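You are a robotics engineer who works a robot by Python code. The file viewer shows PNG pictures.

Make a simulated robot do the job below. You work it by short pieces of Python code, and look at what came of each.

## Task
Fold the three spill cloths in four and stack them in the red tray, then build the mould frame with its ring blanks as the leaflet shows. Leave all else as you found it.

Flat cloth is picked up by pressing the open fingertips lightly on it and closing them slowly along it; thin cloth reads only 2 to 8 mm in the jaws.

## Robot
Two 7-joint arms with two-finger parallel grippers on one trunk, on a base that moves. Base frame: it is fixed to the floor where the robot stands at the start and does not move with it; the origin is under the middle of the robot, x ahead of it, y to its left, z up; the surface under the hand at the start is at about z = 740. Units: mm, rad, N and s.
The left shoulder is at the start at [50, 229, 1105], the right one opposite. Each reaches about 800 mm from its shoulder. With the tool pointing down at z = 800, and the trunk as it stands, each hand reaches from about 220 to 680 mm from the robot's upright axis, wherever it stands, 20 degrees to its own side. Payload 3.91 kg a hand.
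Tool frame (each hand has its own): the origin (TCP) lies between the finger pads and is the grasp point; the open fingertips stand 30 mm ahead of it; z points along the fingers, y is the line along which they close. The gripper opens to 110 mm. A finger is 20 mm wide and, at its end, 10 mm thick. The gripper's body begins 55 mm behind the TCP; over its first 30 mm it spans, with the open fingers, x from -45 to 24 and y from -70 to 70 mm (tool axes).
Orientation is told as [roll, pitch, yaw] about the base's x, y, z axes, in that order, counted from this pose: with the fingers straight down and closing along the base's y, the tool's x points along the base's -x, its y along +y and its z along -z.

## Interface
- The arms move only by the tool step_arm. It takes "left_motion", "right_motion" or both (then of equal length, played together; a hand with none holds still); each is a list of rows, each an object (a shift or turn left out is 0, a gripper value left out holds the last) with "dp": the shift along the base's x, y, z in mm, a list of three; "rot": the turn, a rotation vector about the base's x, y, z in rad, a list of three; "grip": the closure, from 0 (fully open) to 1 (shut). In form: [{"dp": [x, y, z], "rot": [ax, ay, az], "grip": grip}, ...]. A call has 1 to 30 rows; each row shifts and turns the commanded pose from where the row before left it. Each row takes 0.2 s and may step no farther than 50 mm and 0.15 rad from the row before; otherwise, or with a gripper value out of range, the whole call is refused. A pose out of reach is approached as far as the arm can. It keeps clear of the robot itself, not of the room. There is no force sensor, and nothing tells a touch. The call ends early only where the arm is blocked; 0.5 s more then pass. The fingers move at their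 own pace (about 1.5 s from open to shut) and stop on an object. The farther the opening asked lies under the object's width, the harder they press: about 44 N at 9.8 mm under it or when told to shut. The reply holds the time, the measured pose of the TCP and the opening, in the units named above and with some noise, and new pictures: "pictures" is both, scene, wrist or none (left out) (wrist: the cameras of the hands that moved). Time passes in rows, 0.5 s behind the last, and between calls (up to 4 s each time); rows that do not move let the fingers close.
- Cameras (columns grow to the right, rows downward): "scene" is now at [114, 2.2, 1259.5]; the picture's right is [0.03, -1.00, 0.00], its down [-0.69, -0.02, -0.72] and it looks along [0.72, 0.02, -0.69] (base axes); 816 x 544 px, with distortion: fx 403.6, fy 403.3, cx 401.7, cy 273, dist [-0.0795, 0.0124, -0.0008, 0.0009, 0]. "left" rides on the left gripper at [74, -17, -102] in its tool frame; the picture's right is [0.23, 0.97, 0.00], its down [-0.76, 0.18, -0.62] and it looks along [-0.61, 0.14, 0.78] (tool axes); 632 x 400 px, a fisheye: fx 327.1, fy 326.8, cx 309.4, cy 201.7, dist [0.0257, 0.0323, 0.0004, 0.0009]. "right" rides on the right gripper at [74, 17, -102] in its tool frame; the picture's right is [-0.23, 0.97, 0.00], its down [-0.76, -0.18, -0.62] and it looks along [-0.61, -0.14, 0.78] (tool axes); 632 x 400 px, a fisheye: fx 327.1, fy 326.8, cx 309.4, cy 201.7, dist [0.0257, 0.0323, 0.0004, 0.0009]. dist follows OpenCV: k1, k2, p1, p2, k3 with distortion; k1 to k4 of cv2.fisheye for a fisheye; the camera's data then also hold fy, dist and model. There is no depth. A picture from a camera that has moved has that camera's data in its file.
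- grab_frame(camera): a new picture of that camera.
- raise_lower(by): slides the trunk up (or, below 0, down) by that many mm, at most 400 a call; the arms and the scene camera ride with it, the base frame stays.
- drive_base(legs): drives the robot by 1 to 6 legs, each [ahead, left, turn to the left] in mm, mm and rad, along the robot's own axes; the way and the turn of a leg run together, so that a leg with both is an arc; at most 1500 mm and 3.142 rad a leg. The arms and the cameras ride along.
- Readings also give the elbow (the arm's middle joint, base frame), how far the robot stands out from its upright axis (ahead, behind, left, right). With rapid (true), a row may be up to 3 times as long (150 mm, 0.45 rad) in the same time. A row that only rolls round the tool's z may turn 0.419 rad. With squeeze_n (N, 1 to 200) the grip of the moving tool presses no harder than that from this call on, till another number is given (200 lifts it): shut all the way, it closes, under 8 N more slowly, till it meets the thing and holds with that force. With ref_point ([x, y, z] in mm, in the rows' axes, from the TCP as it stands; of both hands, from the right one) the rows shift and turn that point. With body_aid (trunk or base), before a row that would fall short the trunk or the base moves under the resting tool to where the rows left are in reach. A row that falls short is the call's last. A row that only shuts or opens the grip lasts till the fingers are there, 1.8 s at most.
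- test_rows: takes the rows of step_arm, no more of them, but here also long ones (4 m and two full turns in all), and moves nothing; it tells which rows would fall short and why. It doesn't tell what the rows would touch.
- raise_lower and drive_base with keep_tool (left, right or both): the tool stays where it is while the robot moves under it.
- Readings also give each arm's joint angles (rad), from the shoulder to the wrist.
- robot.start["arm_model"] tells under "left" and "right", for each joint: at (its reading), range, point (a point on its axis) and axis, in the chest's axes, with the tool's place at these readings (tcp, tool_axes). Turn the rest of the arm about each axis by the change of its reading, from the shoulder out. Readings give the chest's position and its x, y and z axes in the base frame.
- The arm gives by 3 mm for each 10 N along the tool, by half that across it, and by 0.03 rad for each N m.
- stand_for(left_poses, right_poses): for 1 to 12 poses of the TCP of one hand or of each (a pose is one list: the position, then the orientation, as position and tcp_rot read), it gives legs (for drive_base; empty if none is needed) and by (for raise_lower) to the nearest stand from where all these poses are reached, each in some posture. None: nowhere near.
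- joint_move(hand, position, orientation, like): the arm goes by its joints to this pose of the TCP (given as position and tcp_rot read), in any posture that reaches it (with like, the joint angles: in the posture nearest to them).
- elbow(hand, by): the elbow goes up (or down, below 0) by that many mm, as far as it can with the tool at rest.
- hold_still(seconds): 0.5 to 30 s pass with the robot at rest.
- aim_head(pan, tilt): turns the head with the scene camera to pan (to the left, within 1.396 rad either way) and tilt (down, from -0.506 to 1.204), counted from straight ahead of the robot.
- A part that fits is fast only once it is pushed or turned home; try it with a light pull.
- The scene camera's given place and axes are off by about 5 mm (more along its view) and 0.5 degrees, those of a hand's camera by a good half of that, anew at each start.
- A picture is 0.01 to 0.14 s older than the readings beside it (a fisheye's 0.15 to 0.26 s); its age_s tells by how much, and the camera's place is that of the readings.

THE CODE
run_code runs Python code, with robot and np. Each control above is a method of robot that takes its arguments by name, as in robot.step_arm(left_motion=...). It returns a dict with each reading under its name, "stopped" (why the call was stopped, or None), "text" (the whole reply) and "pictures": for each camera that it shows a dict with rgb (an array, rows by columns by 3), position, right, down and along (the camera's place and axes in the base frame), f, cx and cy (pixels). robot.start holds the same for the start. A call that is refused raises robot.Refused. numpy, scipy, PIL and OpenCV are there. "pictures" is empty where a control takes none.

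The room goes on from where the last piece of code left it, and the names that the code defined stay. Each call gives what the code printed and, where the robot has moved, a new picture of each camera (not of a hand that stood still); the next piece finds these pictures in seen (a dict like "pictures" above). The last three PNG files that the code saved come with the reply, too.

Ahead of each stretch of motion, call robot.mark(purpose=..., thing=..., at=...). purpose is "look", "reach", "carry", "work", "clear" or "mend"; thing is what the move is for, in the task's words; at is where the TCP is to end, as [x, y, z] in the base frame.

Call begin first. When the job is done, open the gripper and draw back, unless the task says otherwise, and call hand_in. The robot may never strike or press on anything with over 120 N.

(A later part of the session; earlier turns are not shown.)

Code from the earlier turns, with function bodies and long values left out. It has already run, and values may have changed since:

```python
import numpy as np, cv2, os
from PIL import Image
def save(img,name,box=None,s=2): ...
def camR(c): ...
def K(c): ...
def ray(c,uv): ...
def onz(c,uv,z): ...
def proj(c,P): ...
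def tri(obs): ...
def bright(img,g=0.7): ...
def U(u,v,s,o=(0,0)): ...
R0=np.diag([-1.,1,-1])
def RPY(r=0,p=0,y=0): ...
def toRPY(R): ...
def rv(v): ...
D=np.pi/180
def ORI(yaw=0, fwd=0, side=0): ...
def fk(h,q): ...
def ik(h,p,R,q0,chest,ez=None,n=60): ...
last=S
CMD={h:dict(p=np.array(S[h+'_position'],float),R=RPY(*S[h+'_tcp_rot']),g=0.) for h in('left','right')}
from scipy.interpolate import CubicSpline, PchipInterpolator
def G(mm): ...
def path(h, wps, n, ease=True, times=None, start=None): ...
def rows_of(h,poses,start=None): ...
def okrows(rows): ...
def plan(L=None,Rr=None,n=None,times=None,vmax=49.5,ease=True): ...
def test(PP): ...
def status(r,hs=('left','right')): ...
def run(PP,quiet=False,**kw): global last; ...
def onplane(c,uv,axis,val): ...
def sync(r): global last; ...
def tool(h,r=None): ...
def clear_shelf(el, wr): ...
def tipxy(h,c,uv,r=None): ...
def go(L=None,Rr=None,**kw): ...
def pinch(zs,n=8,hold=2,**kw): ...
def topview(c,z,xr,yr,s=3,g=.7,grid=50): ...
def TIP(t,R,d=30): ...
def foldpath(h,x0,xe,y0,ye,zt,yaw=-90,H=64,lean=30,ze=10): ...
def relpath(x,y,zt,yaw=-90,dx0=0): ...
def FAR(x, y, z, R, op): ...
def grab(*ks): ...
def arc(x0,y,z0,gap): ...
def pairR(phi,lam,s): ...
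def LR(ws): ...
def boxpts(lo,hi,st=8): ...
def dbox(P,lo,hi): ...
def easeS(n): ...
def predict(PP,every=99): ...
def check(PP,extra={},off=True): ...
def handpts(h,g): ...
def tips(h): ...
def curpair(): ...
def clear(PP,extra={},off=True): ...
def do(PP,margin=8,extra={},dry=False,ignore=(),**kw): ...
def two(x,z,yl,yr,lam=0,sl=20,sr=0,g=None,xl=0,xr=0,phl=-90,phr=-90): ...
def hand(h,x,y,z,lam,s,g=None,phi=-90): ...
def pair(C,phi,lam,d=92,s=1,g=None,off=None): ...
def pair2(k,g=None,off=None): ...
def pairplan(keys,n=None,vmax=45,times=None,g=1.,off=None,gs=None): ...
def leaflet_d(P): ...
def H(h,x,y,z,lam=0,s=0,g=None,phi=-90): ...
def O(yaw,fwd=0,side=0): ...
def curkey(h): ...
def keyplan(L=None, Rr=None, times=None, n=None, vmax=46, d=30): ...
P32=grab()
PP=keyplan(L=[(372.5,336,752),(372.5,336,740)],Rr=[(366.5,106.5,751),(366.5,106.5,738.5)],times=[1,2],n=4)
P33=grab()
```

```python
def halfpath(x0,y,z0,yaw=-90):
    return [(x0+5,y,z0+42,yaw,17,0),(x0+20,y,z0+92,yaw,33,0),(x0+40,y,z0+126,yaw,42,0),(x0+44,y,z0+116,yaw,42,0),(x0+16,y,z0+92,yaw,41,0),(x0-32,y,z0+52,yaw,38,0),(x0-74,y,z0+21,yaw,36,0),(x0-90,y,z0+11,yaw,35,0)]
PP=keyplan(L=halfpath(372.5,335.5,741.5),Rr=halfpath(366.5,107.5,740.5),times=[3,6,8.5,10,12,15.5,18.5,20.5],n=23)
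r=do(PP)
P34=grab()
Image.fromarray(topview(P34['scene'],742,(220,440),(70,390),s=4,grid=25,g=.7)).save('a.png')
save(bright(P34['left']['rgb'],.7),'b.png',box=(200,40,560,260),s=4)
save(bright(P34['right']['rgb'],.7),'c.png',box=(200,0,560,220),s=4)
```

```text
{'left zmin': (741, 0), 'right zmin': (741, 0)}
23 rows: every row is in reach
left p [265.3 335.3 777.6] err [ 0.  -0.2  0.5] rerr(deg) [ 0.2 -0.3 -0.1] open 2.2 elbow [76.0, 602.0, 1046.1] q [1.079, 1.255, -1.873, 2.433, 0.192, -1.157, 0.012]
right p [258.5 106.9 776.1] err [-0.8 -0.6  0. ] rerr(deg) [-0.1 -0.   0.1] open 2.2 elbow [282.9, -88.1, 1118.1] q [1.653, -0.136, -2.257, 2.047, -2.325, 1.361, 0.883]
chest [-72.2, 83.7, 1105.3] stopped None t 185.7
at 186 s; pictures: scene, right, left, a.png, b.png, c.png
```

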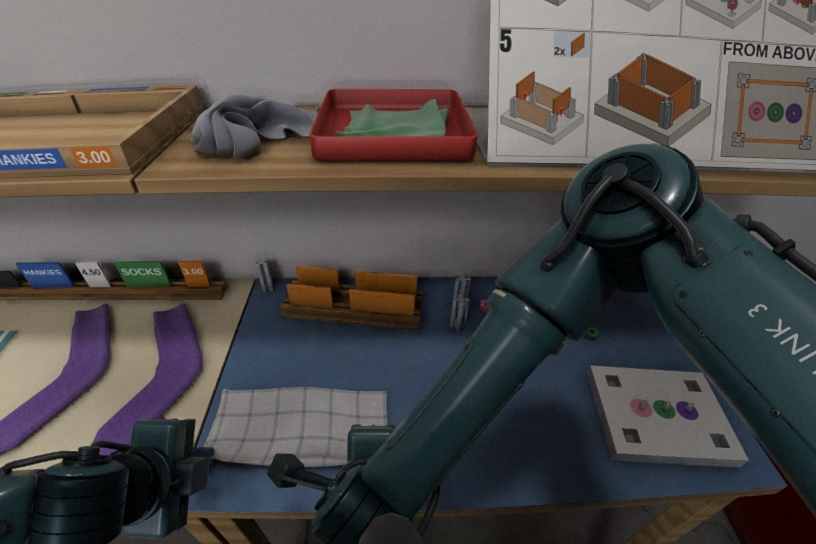

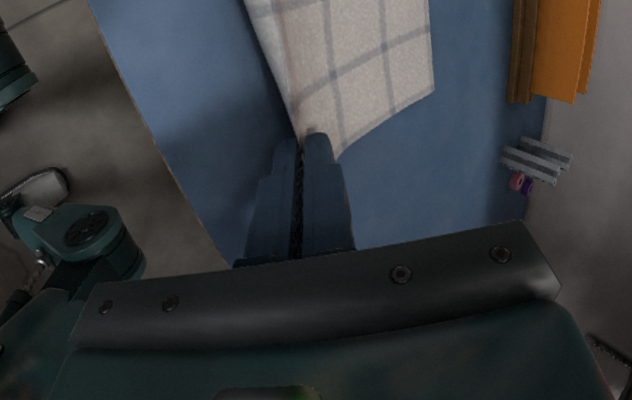

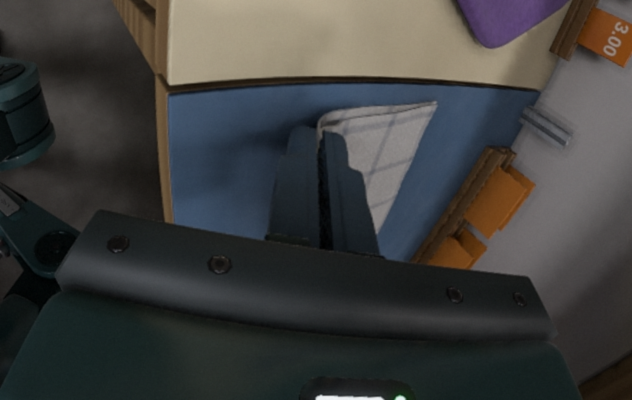

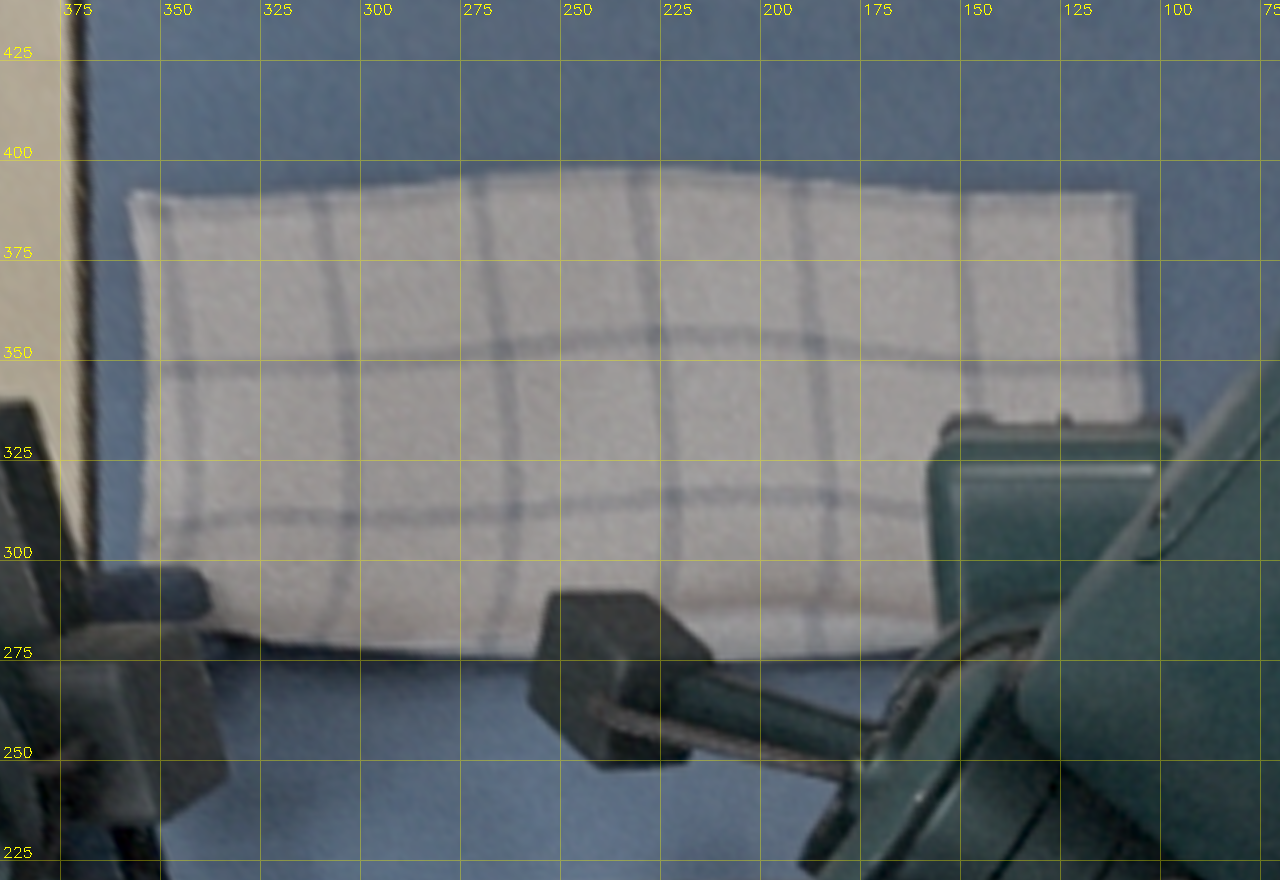

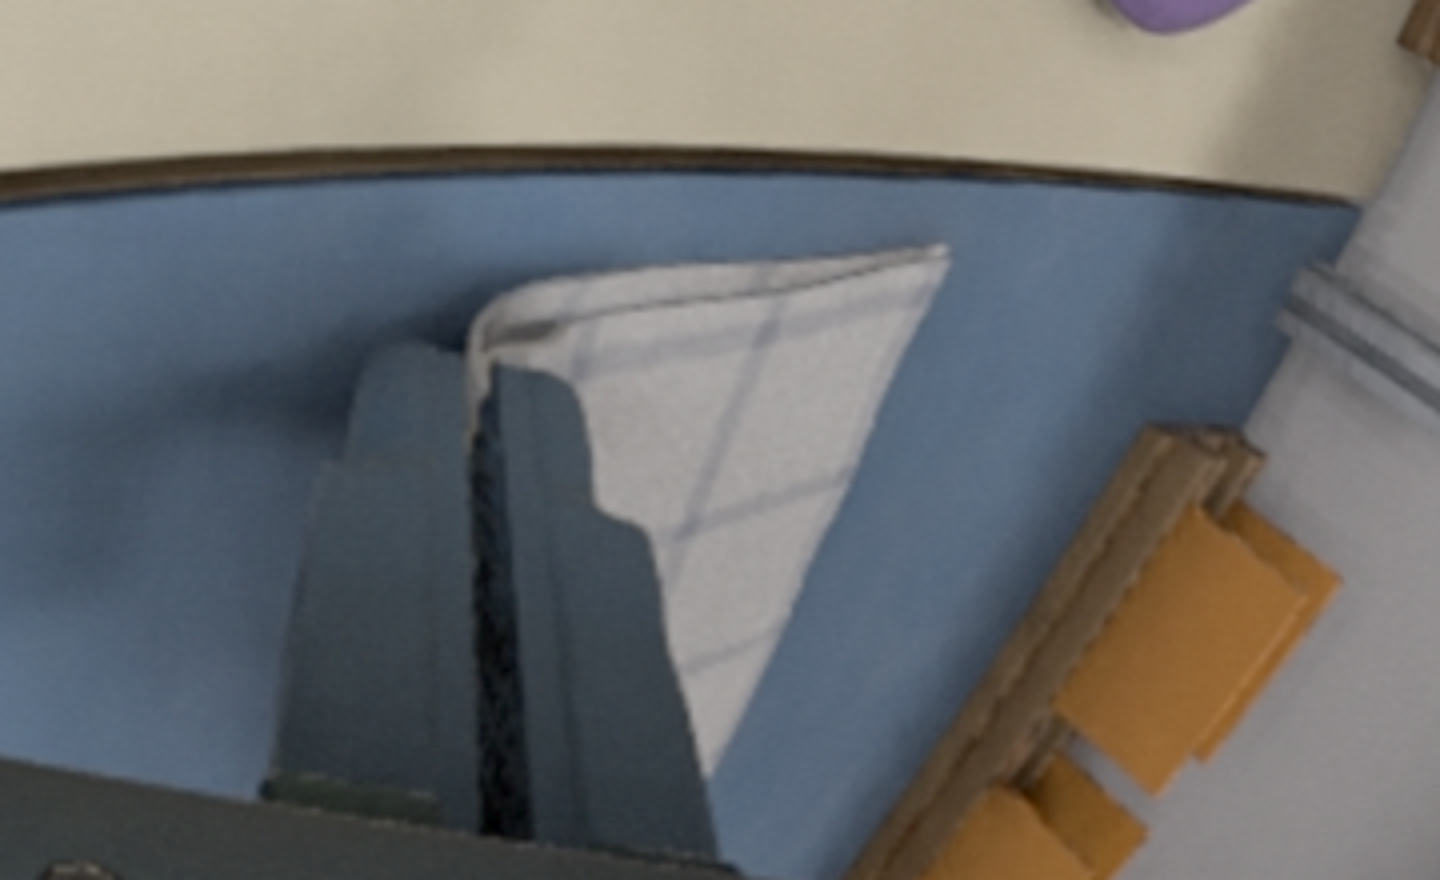

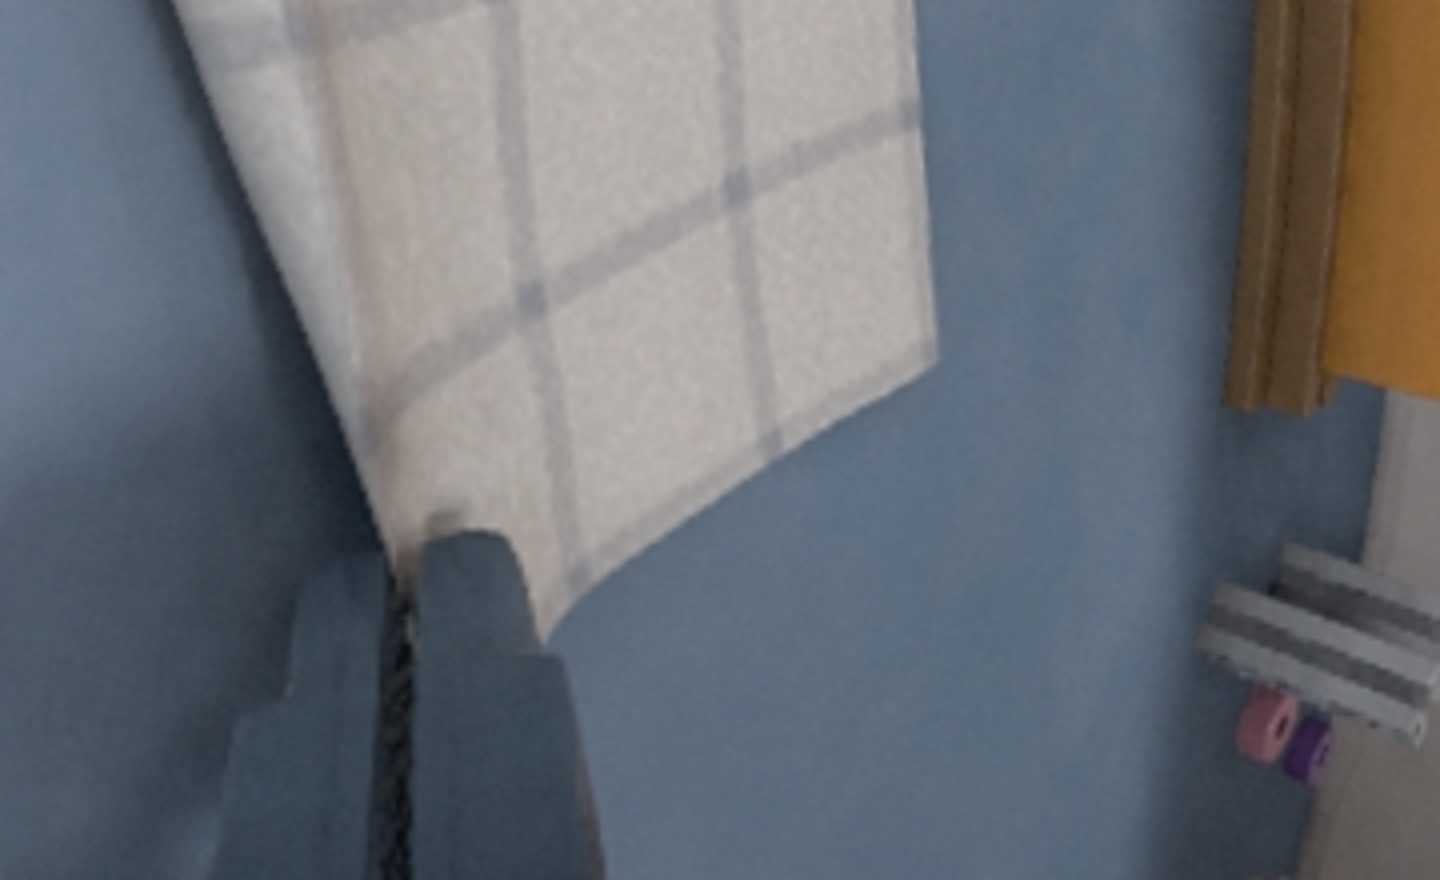

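```python
robot.mark(purpose='clear',thing='white spill cloth',at=[250,107,800])
PP=keyplan(L=[(282,335.5,756,-90,33,0,12),(272,335.5,768,-90,27,0,18),(264,333,785,-86,20,0,24)],Rr=[(276,107.5,755,-90,33,0,12),(266,107.5,767,-90,27,0,18),(260,108,784,-94,20,0,24)],times=[2,4,5.5],n=6)
r=do(PP,quiet=True)
robot.mark(purpose='reach',thing='white spill cloth',at=[371,224,772])
PP=keyplan(L=[(262,310,795,-50,14,0,45),(275,250,780,-12,12,0,60),(281,228,764,0,12,0,62)],Rr=[(340,130,795,-135,6,0,45),(380,195,780,-170,0,0,60),(373,224,763,-180,-1,0,62)],times=[5,10,12])
r=do(PP)
P35=grab()
Image.fromarray(topview(P35['left'],742,(240,420),(70,390),s=4,grid=25,g=.7)).save('a.png')
Image.fromarray(topview(P35['right'],741,(240,420),(70,390),s=4,grid=25,g=.6)).save('b.png')
```

```text
{'left zmin': (745, 0), 'right zmin': (745, 0)}
6 rows: every row is in reach
{'left zmin': (761, 14), 'right shelf': (21, 10), 'right zmin': (763, 14), 'hands': (25, 14), 'right forearm': (29, 10)}
15 rows: every row is in reach
left p [274.6 228.5 793.7] err [-0.2  0.5  0.4] rerr(deg) [ 0.   0.  -0.1] open 61.2 elbow [182.1, 522.9, 1004.1] q [1.108, 0.808, -1.562, 2.251, 0.908, -1.496, 1.464]
right p [372.4 223.9 792.7] err [-1.1 -0.1 -0.3] rerr(deg) [ 0.   0.1 -0.2] open 61.6 elbow [269.0, -43.1, 1070.0] q [1.47, -0.274, -1.895, 0.983, -1.468, 1.278, 1.257]
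chest [-72.2, 83.8, 1105.6] stopped None t 191.3
at 191 s; pictures: scene, right, left, a.png, b.png
```

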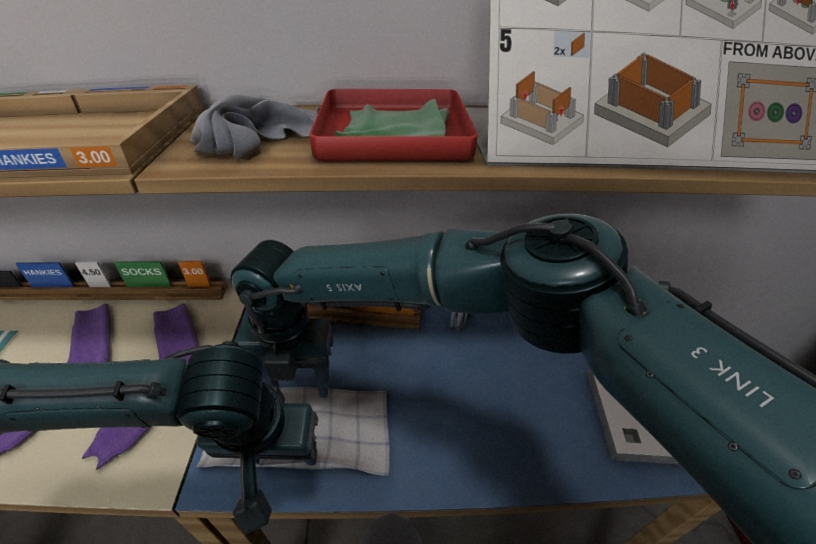

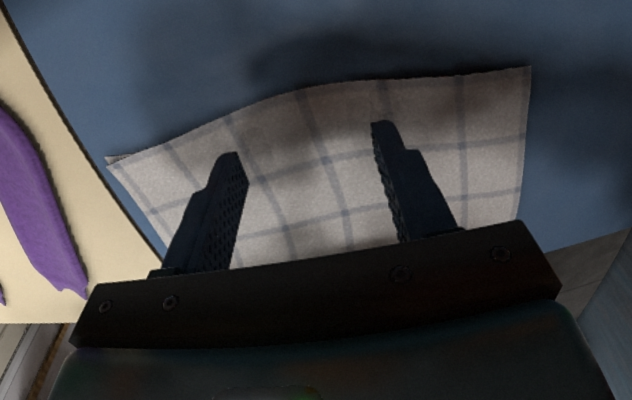

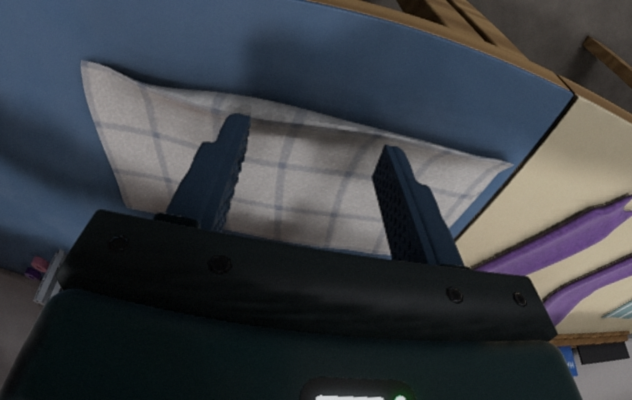

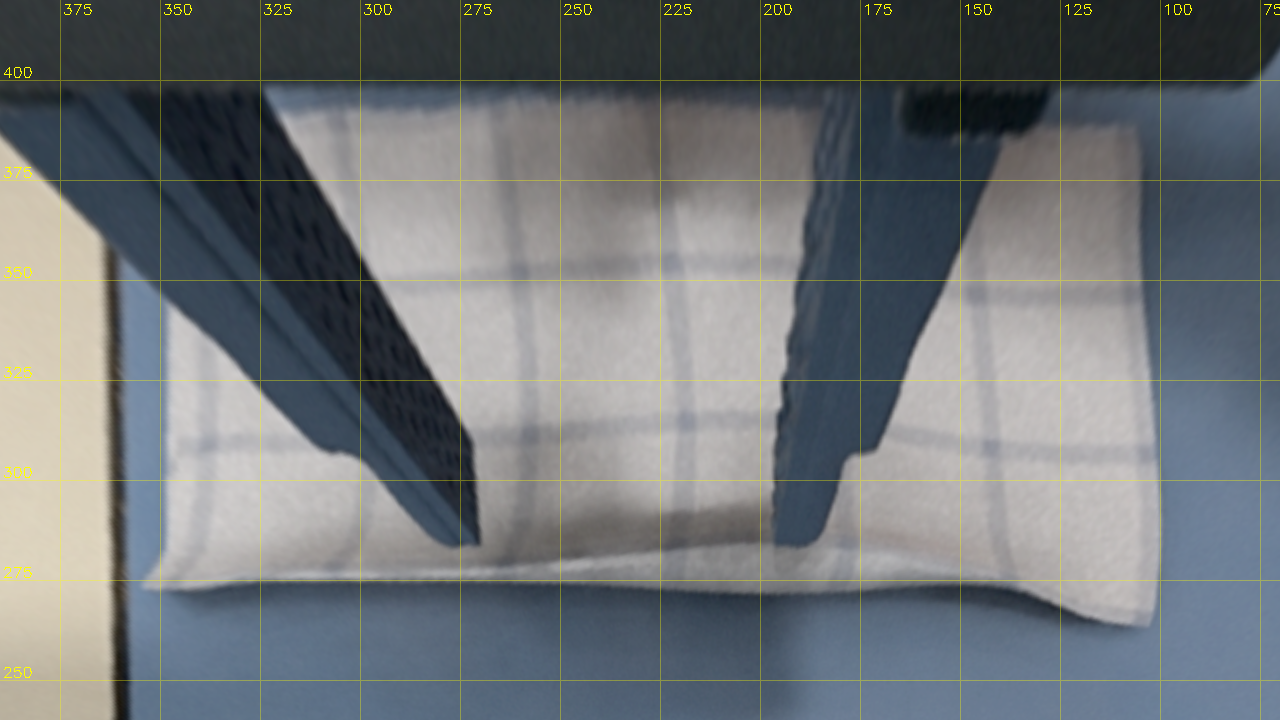

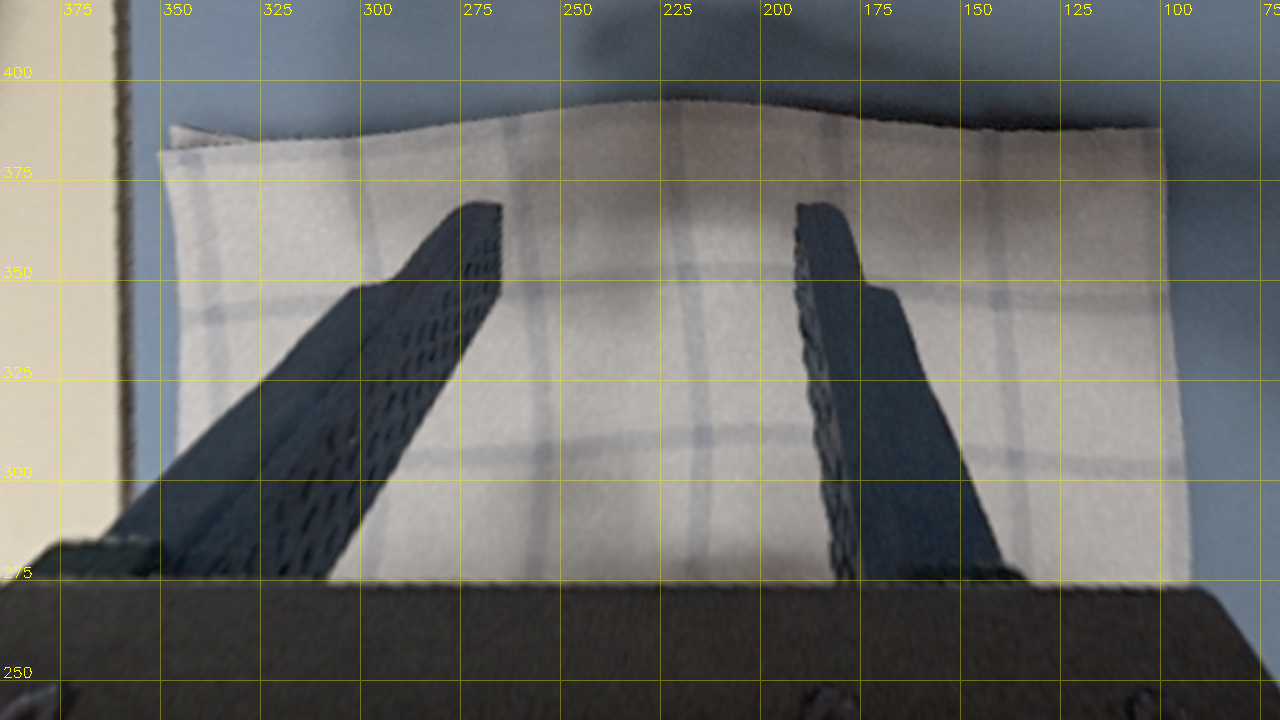

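```python
PP=keyplan(L=[(292,223.5,757),(293,223.5,748),(284,223.5,746.5),(281.5,223.5,740.2)],Rr=[(374,222,757),(374,222,750),(373,222,746),(372.5,222,737.3)],times=[1.5,3,4.5,6],n=7)
r=do(PP)
P36=grab('left','right')
Image.fromarray(topview(P36['left'],742,(240,420),(70,390),s=4,grid=25,g=.7)).save('a.png')
```

```text
{'left zmin': (737, 6), 'right zmin': (737, 6), 'hands': (14, 2)}
7 rows: every row is in reach
left p [275.2 223.5 772.3] err [-0.1  0.   2.8] rerr(deg) [ 0.1 -0.3 -0.3] open 61.1 elbow [182.0, 516.9, 992.0] q [1.063, 0.782, -1.587, 2.208, 0.845, -1.466, 1.464]
right p [372.3 221.9 771.1] err [-0.7 -0.1  3.8] rerr(deg) [ 0.2  0.1 -0.2] open 61.4 elbow [266.0, -40.8, 1056.8] q [1.426, -0.279, -1.918, 0.951, -1.487, 1.244, 1.241]
chest [-73.0, 83.5, 1105.7] stopped None t 193.0
at 193 s; pictures: scene, right, left, a.png
```

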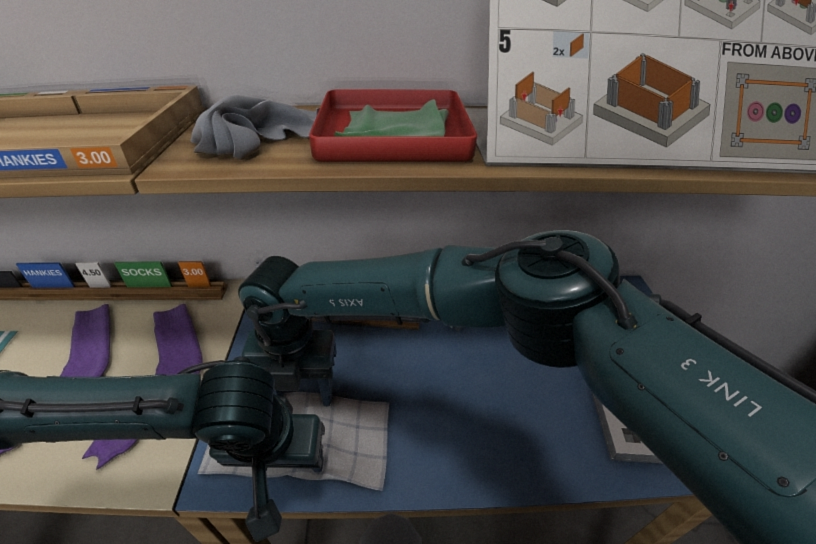

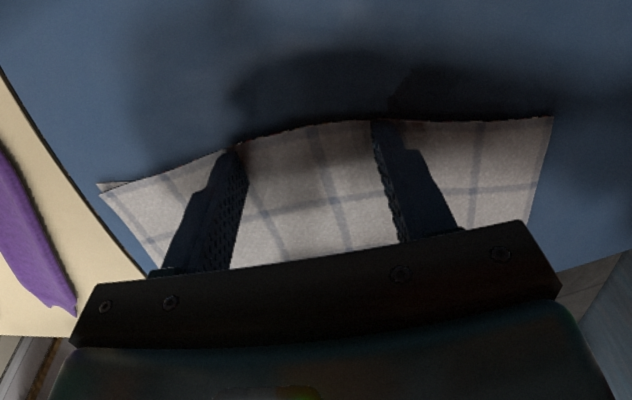

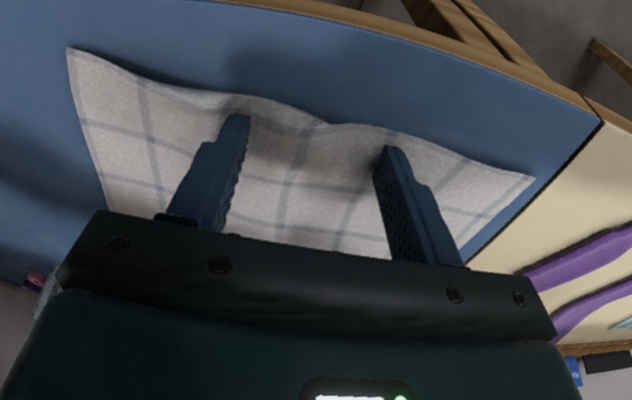

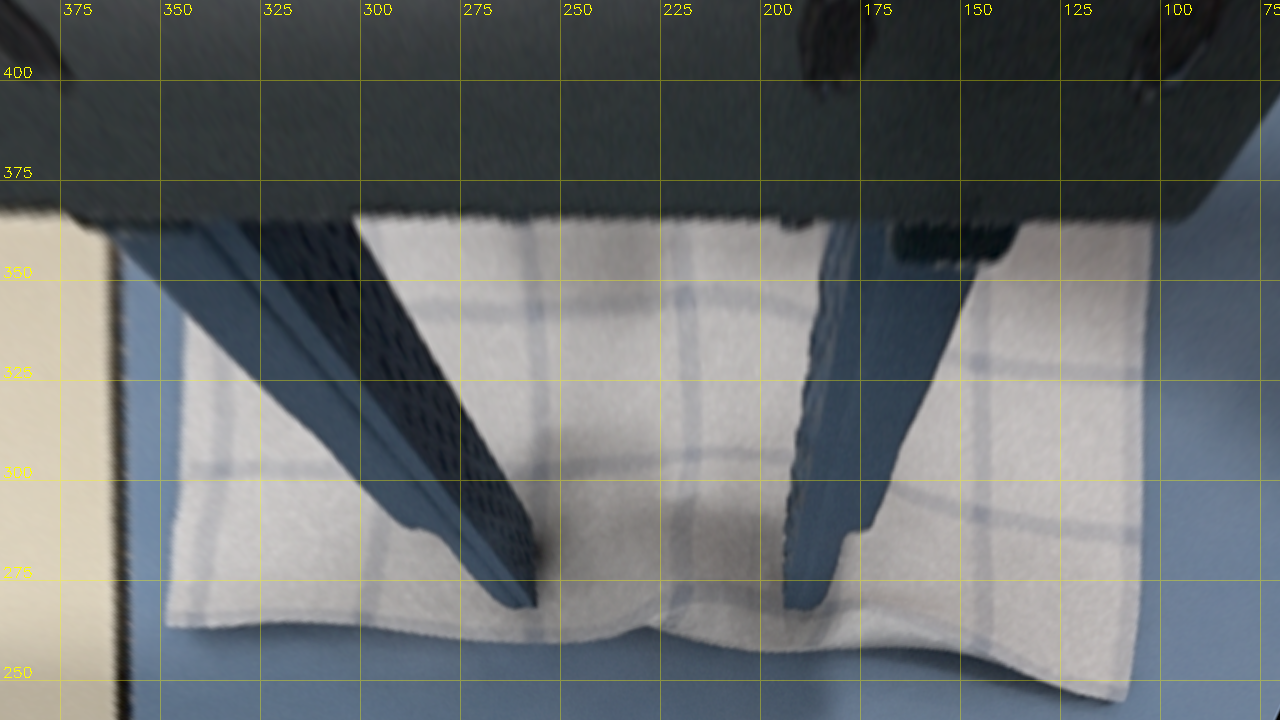

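```python
Image.fromarray(topview(P36['right'],741,(240,420),(70,390),s=4,grid=25,g=.6)).save('b.png')
PP=keyplan(Rr=[(372,222,747),(363,221.5,748),(362.5,221.5,737.3)],times=[1,2,3],n=5)
r=do(PP)
robot.mark(purpose='work',thing='white spill cloth',at=CMD['right']['p'].tolist())
r=pinch({'left':CMD['left']['p'][2]-.6,'right':CMD['right']['p'][2]},n=11,hold=1)
P37=grab('left','right')
Image.fromarray(topview(P37['right'],741,(240,420),(70,390),s=4,grid=25,g=.6)).save('a.png')
save(bright(P37['right']['rgb'],.5),'c.png',box=(160,70,480,230),s=5)
```

```text
{'right zmin': (737, 4), 'hands': (14, 4)}
5 rows: every row is in reach
right p [362.2 221.1 771.3] err [-0.8 -0.4  4. ] rerr(deg) [ 0.1 -0.1 -0.2] open 61.4 elbow [268.0, -46.0, 1059.0] q [1.435, -0.265, -1.923, 1.014, -1.497, 1.237, 1.288]
chest [-73.0, 83.6, 1105.6] stopped None t 194.2
left p [275.3 223.1 772. ] err [ 0.  -0.4  3.1] rerr(deg) [ 0.2  0.1 -0.1] open 6.6 elbow [182.0, 517.1, 991.0] q [1.061, 0.778, -1.581, 2.203, 0.852, -1.471, 1.463]
right p [361.6 221.6 771.5] err [-1.4  0.1  4.2] rerr(deg) [ 0.2  0.  -0.3] open 4.0 elbow [268.0, -46.0, 1059.0] q [1.435, -0.264, -1.922, 1.014, -1.496, 1.237, 1.29]
chest [-73.1, 83.7, 1105.4] stopped None t 203.6
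at 204 s; pictures: scene, right, left, b.png, a.png, c.png
```

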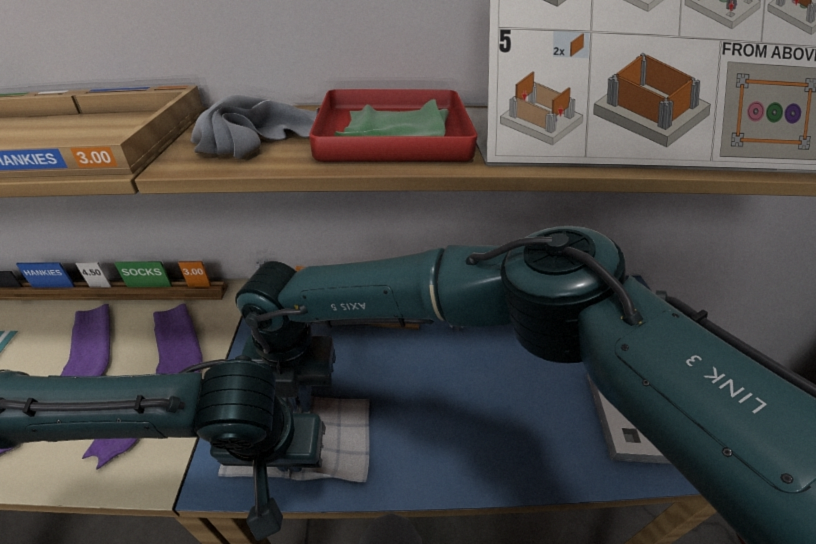

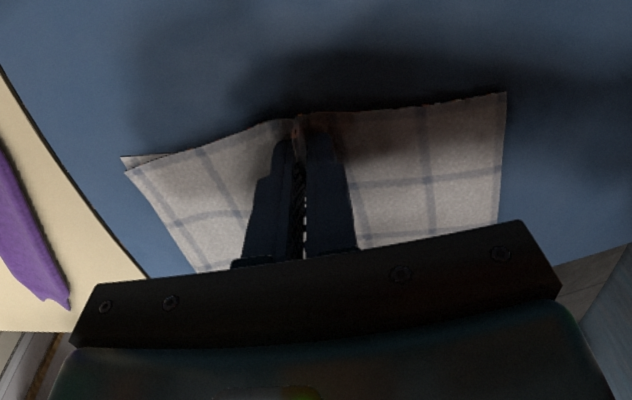

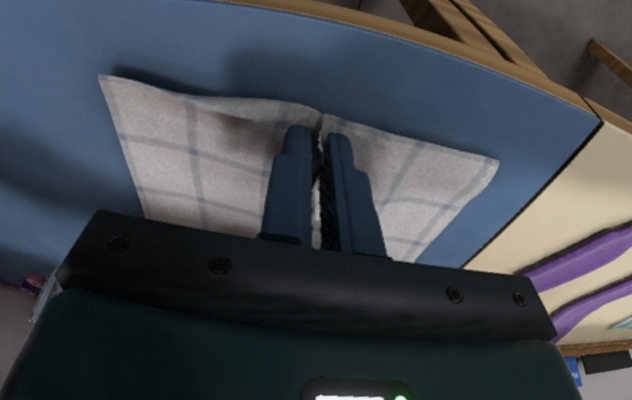

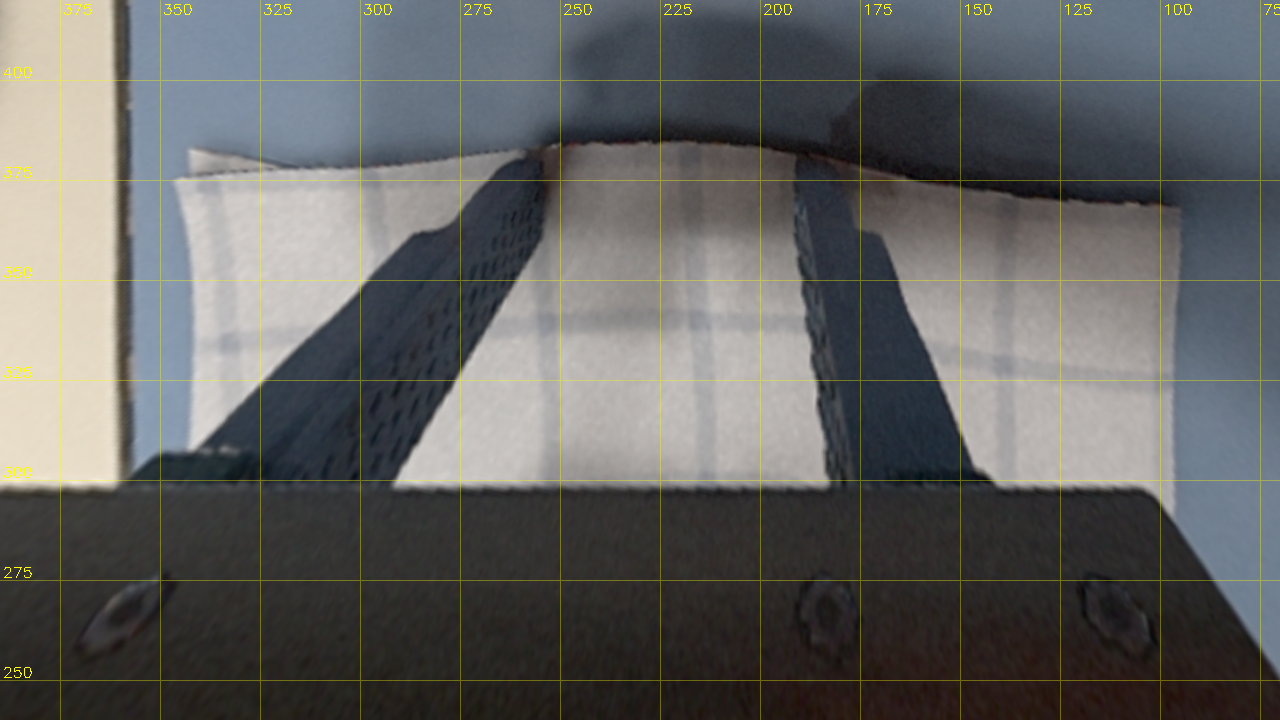

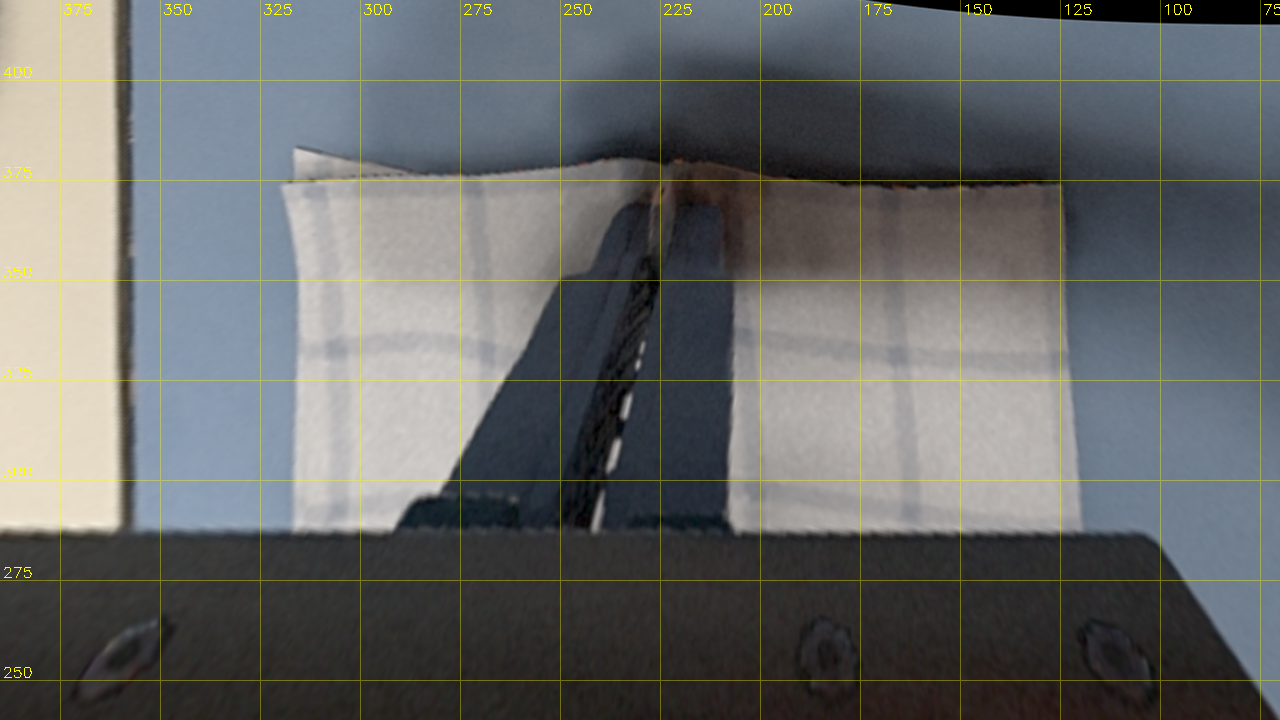

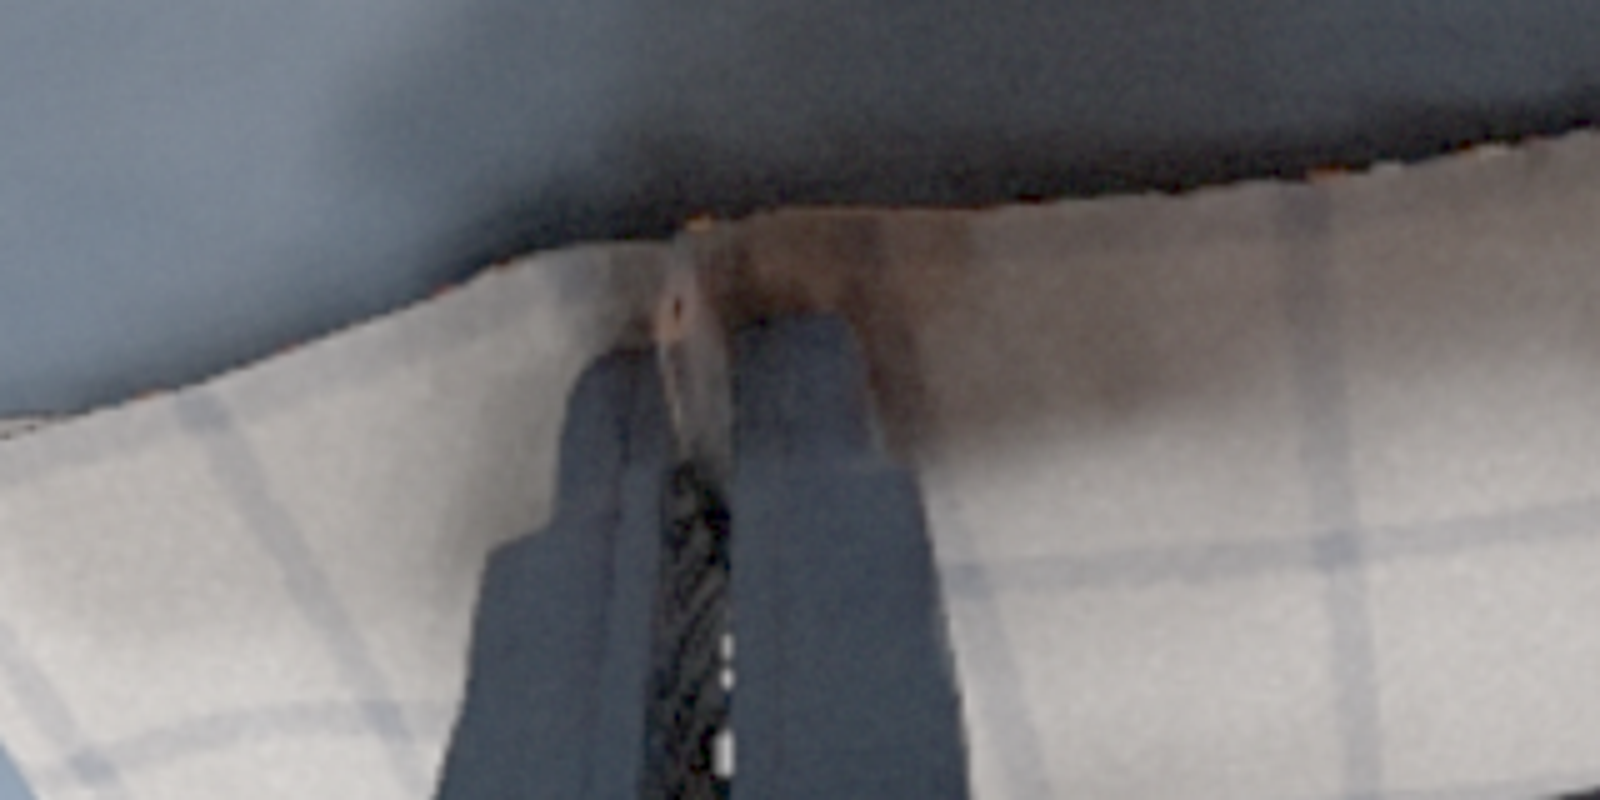

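```python
a,b=tips('left'),tips('right')
OFFp={'left':np.array([2.4,-3,-1.3]),'right':np.array([-1.9,-5,-.4])}
C0=((a-OFFp['left'])+(b-OFFp['right']))/2; d0=np.linalg.norm(((a-OFFp['left'])-(b-OFFp['right']))[:2]); print(C0,d0)
OFF={h:OFFp[h]*[1,1,0] for h in OFFp}
x0,y0=C0[:2]; d0=round(d0)
KEYS=[(x0,y0,740,0,0,d0,12,-1),(x0-2,y0,768,-1,0,d0,12,-1),(302,y0-8,815,-12,1,d0,13,-1),(285,200,865,-30,4,d0,14,-1),(280,170,920,-53,9,d0,14,-2),(285,130,1025,-78,22,d0,14,-2),(320,103,1150,-88,40,d0,14,-2),(385,96,1218,-90,52,d0,14,-2),(450,95,1226,-90,54,d0,14,-2)]
PPb=pairplan(KEYS,off=OFFp,vmax=34)
print(rows_of('left',PPb['left'])[0],rows_of('right',PPb['right'])[0])
robot.mark(purpose='carry',thing='white spill cloth',at=[484,45,1130])
r=do(PPb)
P38=grab()
save(bright(P38['scene']['rgb'],.6),'a.png',box=(290,0,500,170),s=6)
save(bright(P38['left']['rgb'],.7),'b.png',box=(100,0,500,260),s=3)
save(bright(P38['right']['rgb'],.7),'c.png',box=(180,0,580,260),s=3)
```

```text
[321.8 226.5 739.3] 85.2999999999999
{'dp': [-0.023, 0.072, 6.41], 'rot': [0.0, -0.0, -0.00147]} {'dp': [-0.323, -0.063, 9.61], 'rot': [0.0, 0.0, -0.00147]}
{'left zmin': (744, 0), 'right shelf': (24, 2), 'right zmin': (747, 0), 'hands': (11, 0), 'right forearm': (32, 2)}
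22 rows: every row is in reach
left p [ 429.1  142.2 1241.5] err [ 0.2  0.4 -0.3] rerr(deg) [ 0.2  0.  -0. ] open 3.4 elbow [235.1, 451.0, 1210.9] q [1.934, 0.52, -1.176, 1.81, 1.201, -1.531, -0.421]
right p [ 422.7   45.8 1242.7] err [-1.1 -0.7 -0.5] rerr(deg) [-0.1 -0.  -0. ] open 3.8 elbow [127.7, -225.8, 1364.0] q [2.644, 0.323, -2.014, 1.731, -1.497, 1.122, 2.934]
chest [-72.4, 84.0, 1105.3] stopped None t 208.8
at 209 s; pictures: scene, right, left, a.png, b.png, c.png
```

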